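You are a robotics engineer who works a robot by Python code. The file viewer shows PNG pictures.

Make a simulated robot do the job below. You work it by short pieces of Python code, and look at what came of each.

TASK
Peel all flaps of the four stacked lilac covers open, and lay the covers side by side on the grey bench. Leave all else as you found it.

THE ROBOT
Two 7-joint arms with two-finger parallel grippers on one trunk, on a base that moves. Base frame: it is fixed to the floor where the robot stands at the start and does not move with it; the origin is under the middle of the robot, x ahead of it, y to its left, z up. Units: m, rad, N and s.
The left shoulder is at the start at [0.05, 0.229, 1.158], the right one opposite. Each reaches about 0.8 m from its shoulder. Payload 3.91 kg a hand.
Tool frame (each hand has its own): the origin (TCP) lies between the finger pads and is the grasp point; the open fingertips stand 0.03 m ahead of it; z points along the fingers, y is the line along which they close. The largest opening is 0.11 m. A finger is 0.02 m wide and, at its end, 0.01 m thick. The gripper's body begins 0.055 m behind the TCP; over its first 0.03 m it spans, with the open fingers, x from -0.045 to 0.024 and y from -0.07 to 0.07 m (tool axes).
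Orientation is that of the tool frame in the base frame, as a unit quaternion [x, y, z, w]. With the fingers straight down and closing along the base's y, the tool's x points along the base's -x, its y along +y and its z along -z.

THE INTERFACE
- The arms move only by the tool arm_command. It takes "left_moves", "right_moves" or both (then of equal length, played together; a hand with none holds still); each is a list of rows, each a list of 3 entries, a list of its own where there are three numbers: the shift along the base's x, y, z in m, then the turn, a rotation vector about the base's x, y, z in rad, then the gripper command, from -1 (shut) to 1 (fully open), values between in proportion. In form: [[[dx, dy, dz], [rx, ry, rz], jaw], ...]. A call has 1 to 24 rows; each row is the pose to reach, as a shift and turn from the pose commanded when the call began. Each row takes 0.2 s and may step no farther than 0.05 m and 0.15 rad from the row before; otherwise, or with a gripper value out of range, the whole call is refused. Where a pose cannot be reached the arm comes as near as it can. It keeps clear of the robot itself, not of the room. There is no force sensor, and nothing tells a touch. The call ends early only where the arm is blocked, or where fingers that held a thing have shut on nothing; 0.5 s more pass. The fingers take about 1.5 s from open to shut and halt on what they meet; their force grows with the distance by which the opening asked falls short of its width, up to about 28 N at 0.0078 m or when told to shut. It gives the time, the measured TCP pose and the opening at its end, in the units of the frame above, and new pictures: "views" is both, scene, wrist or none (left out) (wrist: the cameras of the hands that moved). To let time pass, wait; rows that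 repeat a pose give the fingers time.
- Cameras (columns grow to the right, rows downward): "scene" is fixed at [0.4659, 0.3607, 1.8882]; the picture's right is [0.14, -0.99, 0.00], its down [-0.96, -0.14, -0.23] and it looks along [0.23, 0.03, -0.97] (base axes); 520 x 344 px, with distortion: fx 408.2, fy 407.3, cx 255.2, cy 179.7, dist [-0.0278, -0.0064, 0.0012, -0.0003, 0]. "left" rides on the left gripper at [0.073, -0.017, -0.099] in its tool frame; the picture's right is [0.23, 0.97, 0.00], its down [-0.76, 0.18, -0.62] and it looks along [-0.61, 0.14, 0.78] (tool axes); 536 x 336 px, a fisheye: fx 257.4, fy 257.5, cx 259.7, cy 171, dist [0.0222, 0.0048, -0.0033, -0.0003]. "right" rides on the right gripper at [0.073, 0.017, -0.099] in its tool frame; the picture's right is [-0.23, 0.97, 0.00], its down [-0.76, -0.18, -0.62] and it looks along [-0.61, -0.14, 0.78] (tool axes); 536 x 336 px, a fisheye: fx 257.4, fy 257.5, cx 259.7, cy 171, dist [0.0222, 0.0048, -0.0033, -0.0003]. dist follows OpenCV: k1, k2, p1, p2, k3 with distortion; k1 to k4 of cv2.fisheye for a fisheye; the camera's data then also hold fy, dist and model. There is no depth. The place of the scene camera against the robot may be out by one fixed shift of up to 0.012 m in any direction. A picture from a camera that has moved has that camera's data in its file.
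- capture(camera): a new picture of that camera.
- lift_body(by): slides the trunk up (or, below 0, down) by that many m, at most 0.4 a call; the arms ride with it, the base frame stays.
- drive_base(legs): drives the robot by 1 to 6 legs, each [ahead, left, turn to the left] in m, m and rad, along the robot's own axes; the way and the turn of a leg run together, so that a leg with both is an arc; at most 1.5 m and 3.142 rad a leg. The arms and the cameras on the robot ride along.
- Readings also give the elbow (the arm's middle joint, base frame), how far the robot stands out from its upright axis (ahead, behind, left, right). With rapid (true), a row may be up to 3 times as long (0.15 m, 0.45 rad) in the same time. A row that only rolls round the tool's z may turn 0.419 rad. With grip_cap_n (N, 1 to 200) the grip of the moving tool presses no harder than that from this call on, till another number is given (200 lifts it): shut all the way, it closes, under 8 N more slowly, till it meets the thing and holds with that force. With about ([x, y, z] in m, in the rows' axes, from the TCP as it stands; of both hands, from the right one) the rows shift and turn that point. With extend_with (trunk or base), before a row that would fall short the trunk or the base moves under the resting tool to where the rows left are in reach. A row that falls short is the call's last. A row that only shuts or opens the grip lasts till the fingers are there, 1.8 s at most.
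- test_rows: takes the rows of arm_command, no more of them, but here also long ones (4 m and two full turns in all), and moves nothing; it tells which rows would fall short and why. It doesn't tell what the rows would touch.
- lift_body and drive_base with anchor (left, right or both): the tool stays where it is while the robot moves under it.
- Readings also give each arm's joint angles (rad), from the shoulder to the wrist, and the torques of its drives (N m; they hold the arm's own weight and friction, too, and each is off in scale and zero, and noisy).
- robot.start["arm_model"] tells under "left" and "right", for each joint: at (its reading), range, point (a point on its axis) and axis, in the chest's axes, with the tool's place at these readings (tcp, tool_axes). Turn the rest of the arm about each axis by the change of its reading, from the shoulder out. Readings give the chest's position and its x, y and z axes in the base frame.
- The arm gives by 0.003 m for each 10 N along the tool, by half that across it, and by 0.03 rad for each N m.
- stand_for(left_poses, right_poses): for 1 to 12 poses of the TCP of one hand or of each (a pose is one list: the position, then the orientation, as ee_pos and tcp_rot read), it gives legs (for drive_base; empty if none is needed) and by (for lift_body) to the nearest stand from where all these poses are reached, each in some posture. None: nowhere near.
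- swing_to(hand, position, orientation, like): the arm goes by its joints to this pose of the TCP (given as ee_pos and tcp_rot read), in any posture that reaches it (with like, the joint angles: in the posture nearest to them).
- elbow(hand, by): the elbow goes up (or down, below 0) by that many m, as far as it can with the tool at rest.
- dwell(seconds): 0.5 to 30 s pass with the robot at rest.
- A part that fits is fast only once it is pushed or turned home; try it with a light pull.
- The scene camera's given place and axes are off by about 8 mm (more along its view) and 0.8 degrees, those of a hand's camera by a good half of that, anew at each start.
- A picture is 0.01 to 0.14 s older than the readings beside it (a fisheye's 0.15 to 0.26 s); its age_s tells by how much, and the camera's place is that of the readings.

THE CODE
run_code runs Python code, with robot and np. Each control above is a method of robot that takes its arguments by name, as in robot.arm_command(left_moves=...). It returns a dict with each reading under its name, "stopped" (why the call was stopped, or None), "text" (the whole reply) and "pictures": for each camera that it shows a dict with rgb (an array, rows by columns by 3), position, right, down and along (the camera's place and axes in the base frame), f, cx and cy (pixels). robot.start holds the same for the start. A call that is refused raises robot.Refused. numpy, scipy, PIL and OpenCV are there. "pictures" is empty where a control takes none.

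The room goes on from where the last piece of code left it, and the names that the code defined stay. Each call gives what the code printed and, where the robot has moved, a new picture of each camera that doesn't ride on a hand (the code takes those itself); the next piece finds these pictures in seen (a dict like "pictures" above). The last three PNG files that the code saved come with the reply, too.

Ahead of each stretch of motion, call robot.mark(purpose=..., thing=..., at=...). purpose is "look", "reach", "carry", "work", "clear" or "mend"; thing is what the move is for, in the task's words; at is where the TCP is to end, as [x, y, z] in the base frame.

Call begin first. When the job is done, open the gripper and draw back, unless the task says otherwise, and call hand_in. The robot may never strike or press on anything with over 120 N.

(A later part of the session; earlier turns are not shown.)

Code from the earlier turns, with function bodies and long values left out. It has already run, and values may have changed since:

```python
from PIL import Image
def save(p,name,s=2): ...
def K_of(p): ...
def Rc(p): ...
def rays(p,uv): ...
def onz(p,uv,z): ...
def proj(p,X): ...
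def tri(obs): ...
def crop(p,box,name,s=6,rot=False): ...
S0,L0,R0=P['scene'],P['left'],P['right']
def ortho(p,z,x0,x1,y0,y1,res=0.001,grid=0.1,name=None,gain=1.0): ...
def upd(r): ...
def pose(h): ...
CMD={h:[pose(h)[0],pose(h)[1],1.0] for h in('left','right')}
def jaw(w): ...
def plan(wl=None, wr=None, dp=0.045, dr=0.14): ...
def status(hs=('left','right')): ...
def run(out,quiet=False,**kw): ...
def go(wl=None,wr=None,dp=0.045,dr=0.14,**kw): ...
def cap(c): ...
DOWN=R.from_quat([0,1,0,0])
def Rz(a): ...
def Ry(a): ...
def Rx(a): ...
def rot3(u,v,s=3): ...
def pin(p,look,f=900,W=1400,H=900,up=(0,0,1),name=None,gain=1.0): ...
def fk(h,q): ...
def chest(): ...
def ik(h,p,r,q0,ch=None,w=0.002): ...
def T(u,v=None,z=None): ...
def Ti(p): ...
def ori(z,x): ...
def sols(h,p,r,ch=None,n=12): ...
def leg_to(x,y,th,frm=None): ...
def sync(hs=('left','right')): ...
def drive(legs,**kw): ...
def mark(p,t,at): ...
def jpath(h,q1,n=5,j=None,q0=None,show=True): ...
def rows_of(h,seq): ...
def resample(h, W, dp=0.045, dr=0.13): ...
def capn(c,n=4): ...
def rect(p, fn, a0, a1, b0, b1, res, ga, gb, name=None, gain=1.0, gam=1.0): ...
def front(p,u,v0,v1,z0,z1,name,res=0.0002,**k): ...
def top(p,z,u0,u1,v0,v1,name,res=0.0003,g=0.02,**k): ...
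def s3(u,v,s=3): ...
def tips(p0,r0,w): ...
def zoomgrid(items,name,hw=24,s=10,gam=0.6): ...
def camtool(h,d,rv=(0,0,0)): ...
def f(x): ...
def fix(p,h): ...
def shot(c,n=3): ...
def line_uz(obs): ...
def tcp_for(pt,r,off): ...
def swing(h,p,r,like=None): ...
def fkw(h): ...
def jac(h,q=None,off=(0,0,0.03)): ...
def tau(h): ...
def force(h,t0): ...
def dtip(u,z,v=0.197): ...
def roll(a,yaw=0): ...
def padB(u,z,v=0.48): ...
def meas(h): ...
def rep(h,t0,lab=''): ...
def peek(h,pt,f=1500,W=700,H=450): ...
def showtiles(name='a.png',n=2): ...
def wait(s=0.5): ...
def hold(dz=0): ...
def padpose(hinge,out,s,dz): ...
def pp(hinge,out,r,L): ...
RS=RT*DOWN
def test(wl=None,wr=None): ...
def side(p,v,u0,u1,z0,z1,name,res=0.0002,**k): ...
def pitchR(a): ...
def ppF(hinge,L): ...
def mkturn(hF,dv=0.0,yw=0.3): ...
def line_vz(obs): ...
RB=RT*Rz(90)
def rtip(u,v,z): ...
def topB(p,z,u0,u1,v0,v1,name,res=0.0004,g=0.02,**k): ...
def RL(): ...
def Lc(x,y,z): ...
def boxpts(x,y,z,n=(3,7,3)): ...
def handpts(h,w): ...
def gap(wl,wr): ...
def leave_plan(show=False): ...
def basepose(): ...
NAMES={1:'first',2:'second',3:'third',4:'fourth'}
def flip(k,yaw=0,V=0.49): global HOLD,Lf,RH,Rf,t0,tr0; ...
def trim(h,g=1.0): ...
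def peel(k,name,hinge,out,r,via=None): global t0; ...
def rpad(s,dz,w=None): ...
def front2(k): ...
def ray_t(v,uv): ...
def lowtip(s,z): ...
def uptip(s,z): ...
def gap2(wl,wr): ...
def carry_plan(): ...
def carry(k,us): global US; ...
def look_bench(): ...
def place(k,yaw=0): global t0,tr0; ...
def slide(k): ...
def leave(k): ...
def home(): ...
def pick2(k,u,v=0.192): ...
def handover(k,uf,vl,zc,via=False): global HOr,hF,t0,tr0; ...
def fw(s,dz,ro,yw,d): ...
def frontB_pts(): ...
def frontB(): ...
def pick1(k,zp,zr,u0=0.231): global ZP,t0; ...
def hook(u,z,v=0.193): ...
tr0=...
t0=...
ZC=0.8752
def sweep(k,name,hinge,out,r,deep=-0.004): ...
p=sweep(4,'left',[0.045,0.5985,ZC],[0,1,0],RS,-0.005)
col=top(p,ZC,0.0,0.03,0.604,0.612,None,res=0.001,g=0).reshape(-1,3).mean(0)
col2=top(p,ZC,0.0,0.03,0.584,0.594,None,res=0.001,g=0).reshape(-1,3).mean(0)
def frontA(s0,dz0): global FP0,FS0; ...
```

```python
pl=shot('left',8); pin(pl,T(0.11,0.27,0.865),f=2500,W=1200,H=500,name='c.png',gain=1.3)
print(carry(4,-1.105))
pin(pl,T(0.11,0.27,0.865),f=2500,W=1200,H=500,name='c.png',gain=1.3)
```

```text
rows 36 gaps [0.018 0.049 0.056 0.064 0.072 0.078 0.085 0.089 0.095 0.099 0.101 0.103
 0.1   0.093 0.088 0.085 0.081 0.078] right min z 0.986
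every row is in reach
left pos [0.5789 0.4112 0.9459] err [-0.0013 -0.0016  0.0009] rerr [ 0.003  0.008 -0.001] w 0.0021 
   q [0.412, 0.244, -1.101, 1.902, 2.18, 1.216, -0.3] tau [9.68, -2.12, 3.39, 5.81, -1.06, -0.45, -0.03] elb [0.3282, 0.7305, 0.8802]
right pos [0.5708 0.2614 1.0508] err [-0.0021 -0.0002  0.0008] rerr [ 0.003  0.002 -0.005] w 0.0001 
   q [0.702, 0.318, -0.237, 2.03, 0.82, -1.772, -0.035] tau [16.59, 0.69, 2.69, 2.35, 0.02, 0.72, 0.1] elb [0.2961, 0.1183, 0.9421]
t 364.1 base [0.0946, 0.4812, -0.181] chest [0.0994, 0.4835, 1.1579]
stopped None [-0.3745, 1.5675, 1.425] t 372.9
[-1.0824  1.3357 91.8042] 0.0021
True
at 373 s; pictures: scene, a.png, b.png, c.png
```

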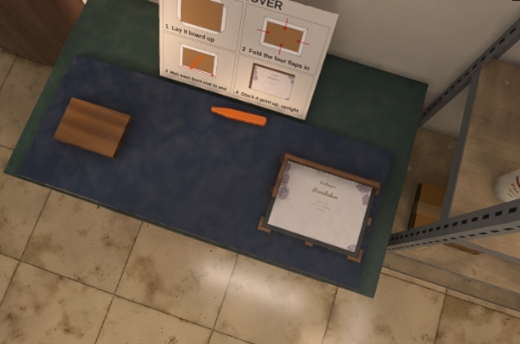

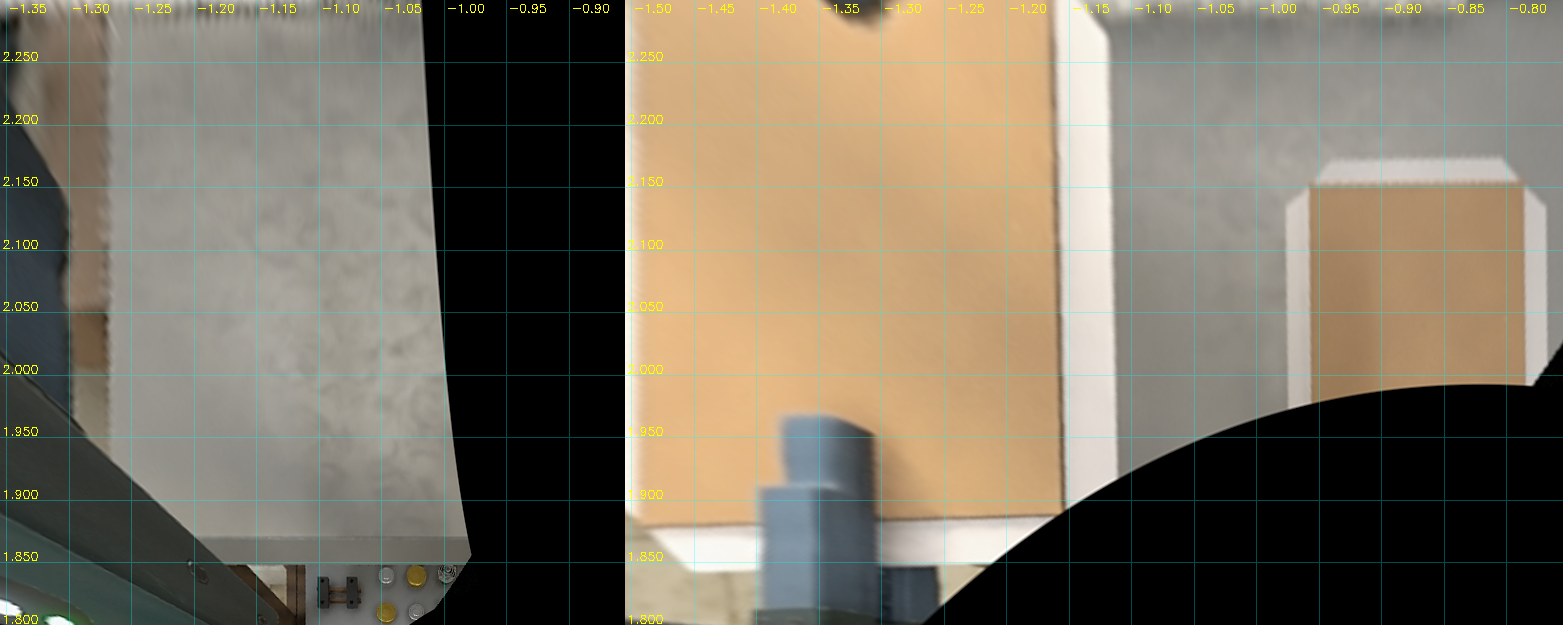

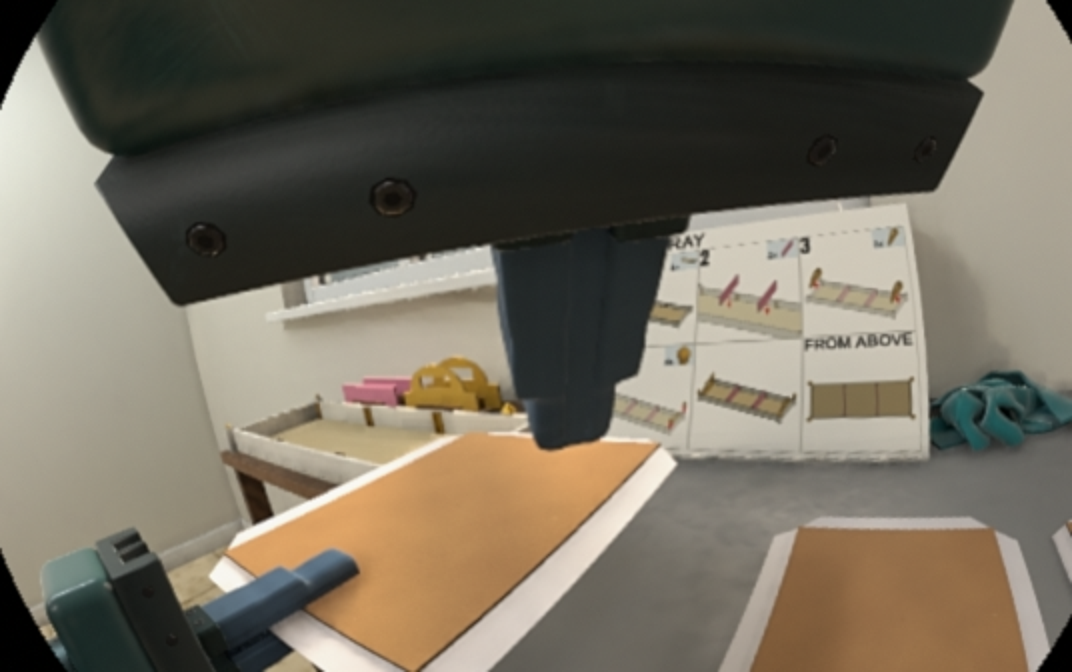

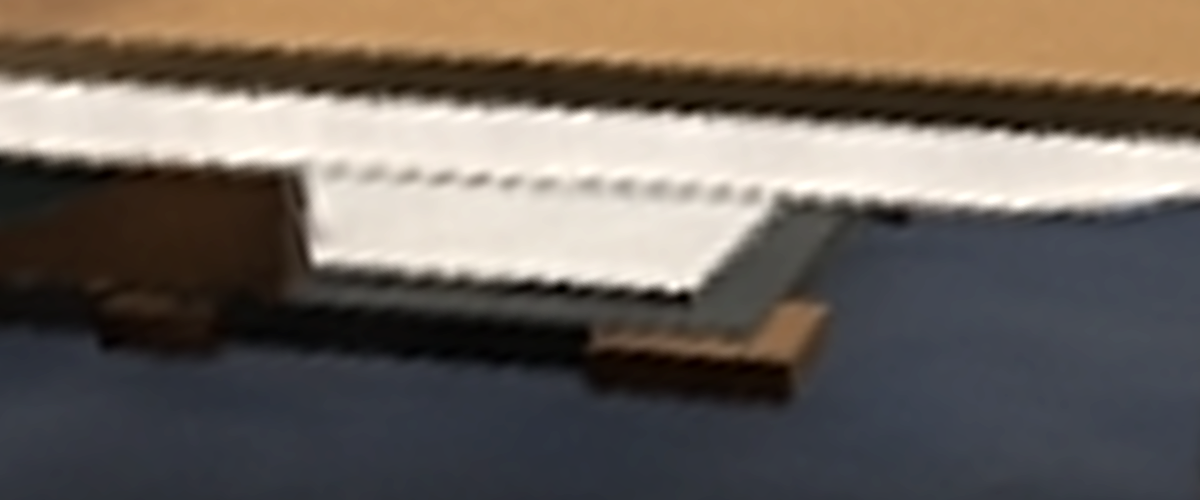

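```python
ok=place(4,0); print(ok)
if ok: slide(4)
```

```text
every row is in reach
left pos [-0.31    2.058   0.8217] err [-0.0006 -0.001  -0.0023] rerr [ 0.003  0.003 -0.001] w 0.0021 
   q [0.354, 0.216, -1.18, 1.515, 1.923, 1.082, 0.117] tau [9.42, -3.24, 2.91, 5.58, -0.99, 0.1, -0.06] elb [-0.6224, 1.773, 0.87]
right pos [-0.2839  2.1507  0.8599] err [-0.0008 -0.0003 -0.001 ] rerr [ 0.001  0.004 -0.002] w 0.0001 
   q [0.597, 0.07, -0.55, 1.438, 0.482, -1.133, -0.141] tau [18.25, -1.22, 2.17, 4.07, -0.03, 0.69, 0.11] elb [-0.0995, 1.769, 0.9115]
t 375.2 base [-0.3747, 1.5678, 1.425] chest [-0.3737, 1.5691, 1.1579]
trim left [-0.5 -1.1 -1.4]
trim right [-0.1 -0.8 -0.8]
 F [-0.9 -1.1  1.2] err [-0.5  1.   0.5] [ 0.2  0.1 -0.1] w 0.0021
 F [ 2.7 -1.9  5.2] err [0.9 0.8 2.6] [0.3 0.5 4.3] w 0.0001
 F [-0.1 -0.5  0.2] err [ 0.  -0.1 -2. ] [ 1.2 -0.4 -0.5] w 0.0248
 F [ 2.  -0.1  4.4] err [0.8 0.8 2.5] [0.4 0.1 3.5] w 0.0001
True
 F [-1.3  1.2  0.2] err [-0.3 -1.8  3.9] [-0.8 -2.3  3.3] w 0.0001
at 379 s; pictures: scene, a.png, b.png, c.png
```

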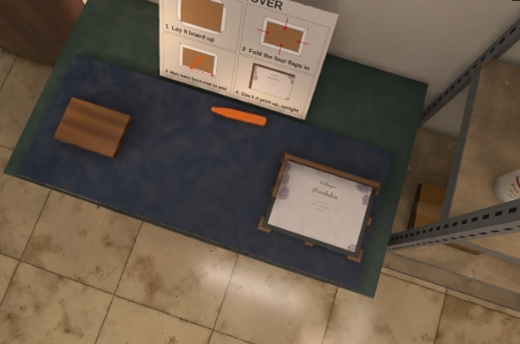

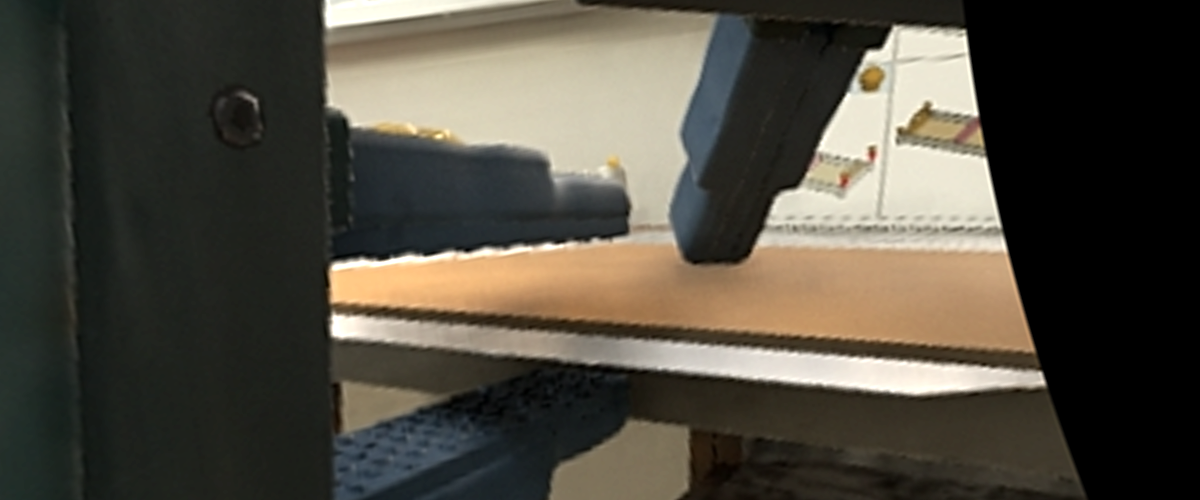

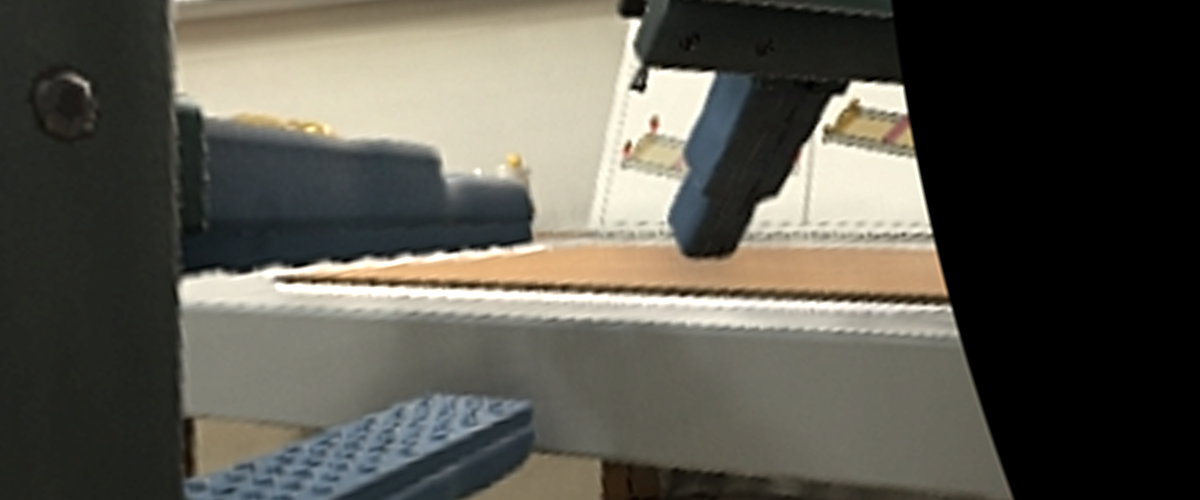

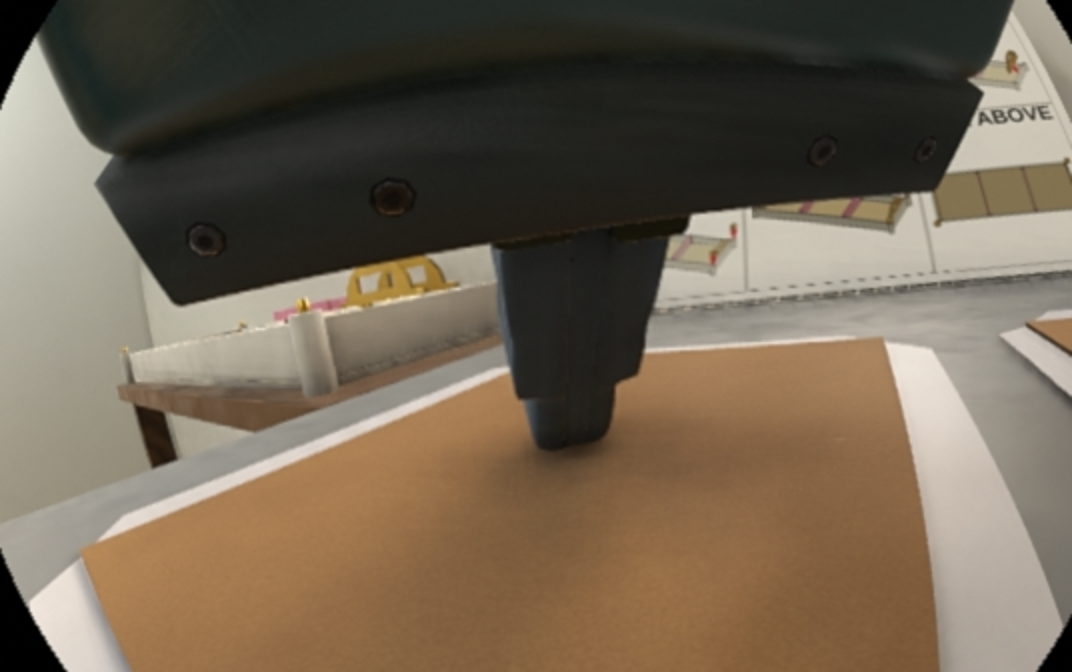

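```python
wl=[(CMD['left'][0]+RB.apply([-0.015,0,0.01]),None,None),(Lc(0.47,0.09,0.90),None,0.2),(Lc(0.46,0.14,0.97),None,1),(Lc(0.46,0.14,0.972),None,1)]
Rend=RB*Rz(-18)*Ry(-25)*DOWN
wr=[(CMD['right'][0]+[0,0,0.02],None,-1,0.012),(Lc(0.58,-0.12,1.0),RB*Rz(15)*Ry(-35)*DOWN,0),(Lc(0.46,-0.25,1.12),Rend,1),(Lc(0.46,-0.25,1.122),Rend,1)]
if gap(wl,wr)>0.035 and test(wl,wr):
    mark('clear','four opened covers',wr[-1][0])
    go(wl,wr)
    p=shot('right',6); crop(p,(0,0,536,336),'a.png',3,True)
    topB(p,0.821,-1.3,-0.22,1.82,2.35,'b.png',res=0.0008,g=0.05)
    s=shot('scene',6); Image.fromarray(np.hstack([S0['rgb'],s['rgb']])).resize((1560,516)).save('c.png')
```

```text
rows 13 min gap 0.076 at 0
every row is in reach
left pos [-0.4459  2.0426  0.9723] err [ 0.0005 -0.0007  0.0003] rerr [0.005 0.007 0.003] w 0.1097 
   q [0.337, 0.703, -0.993, 2.26, 2.328, 1.161, -0.227] tau [8.61, 2.99, 4.01, 4.53, -0.94, -0.3, 0.02] elb [-0.7635, 1.7708, 0.9263]
right pos [-0.0587  1.9885  1.12  ] err [ 0.0018  0.0019 -0.002 ] rerr [-0.001 -0.004  0.003] w 0.1096 
   q [1.464, 0.86, -0.967, 2.005, 1.257, -1.998, 1.285] tau [16.95, 0.39, 4.81, -0.35, -0.31, 0.06, 0.1] elb [0.1159, 1.7647, 1.1456]
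t 381.6 base [-0.3747, 1.5678, 1.425] chest [-0.3746, 1.5697, 1.1557]
at 382 s; pictures: scene, a.png, b.png, c.png
```

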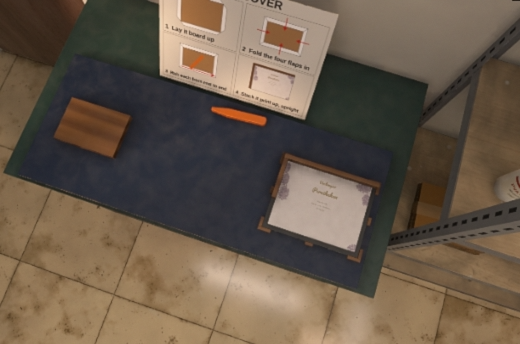

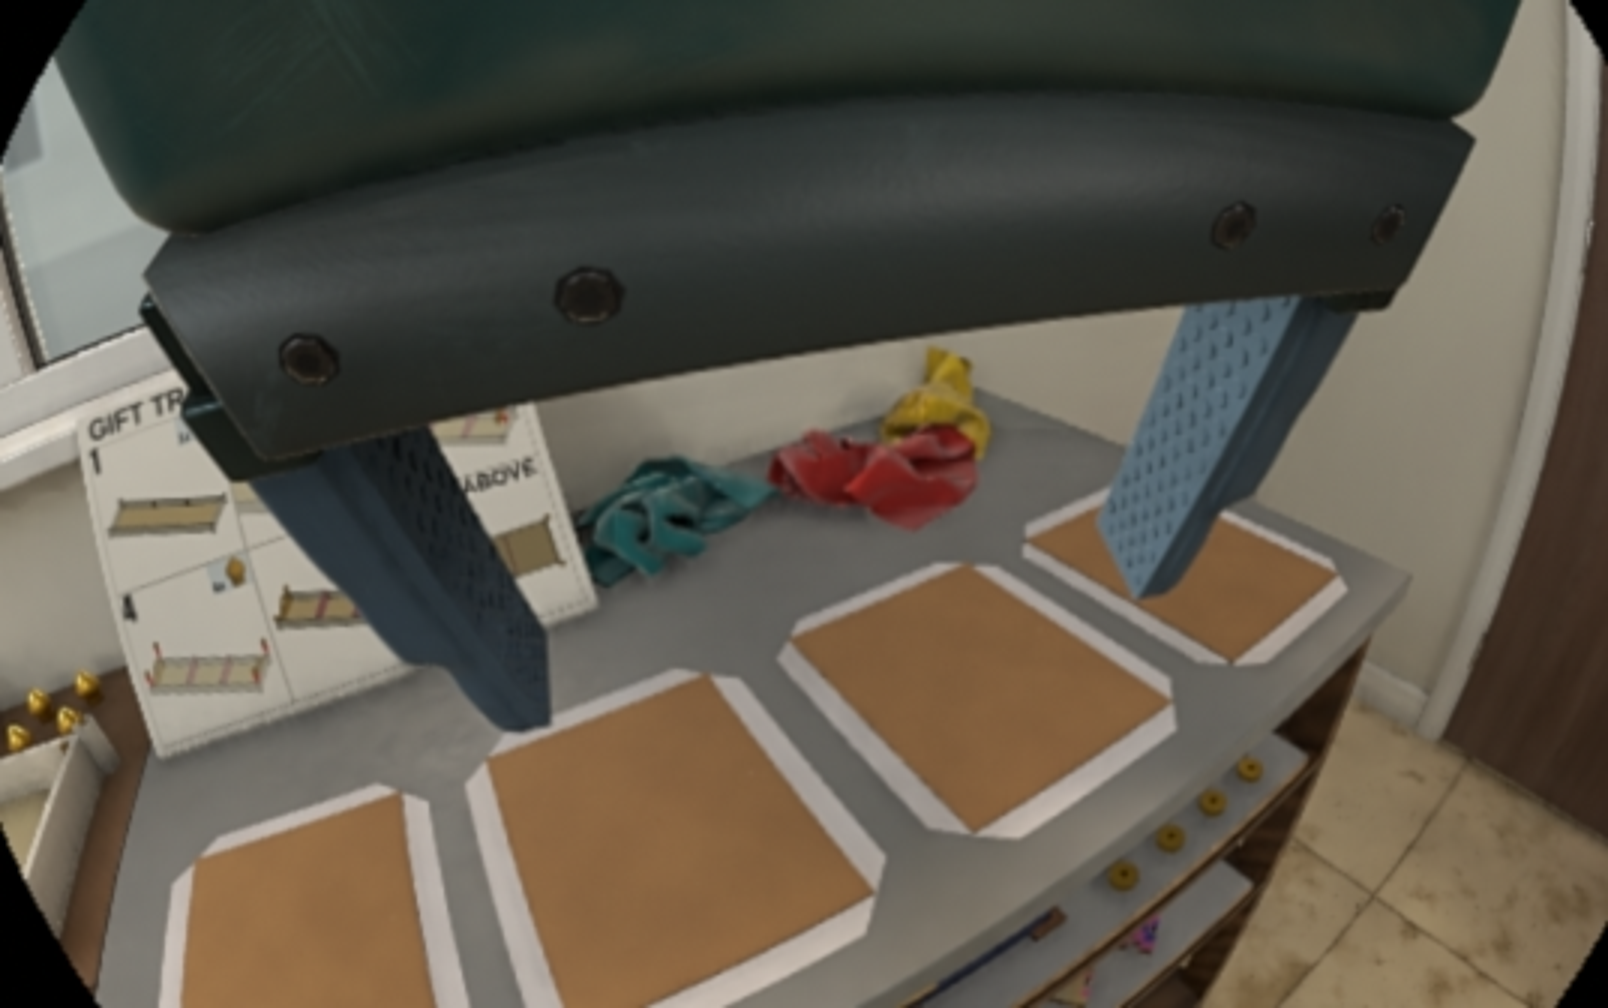

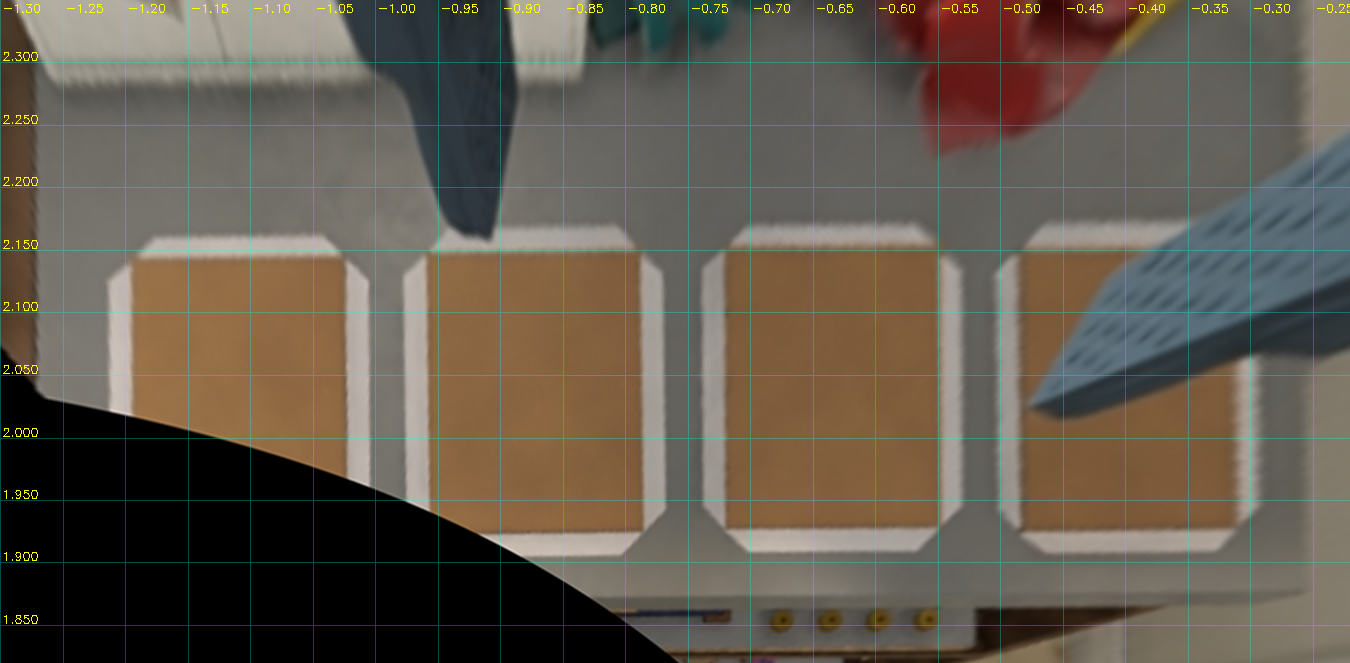

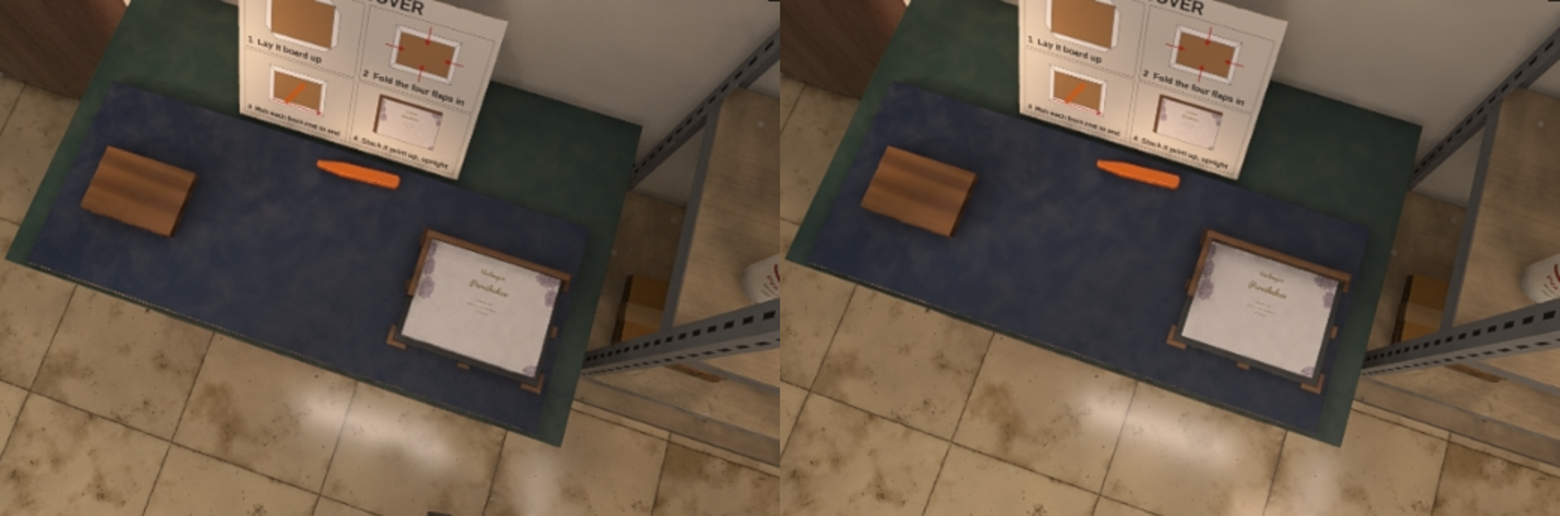

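Request:
hand_in()

```text
Handed in.
```

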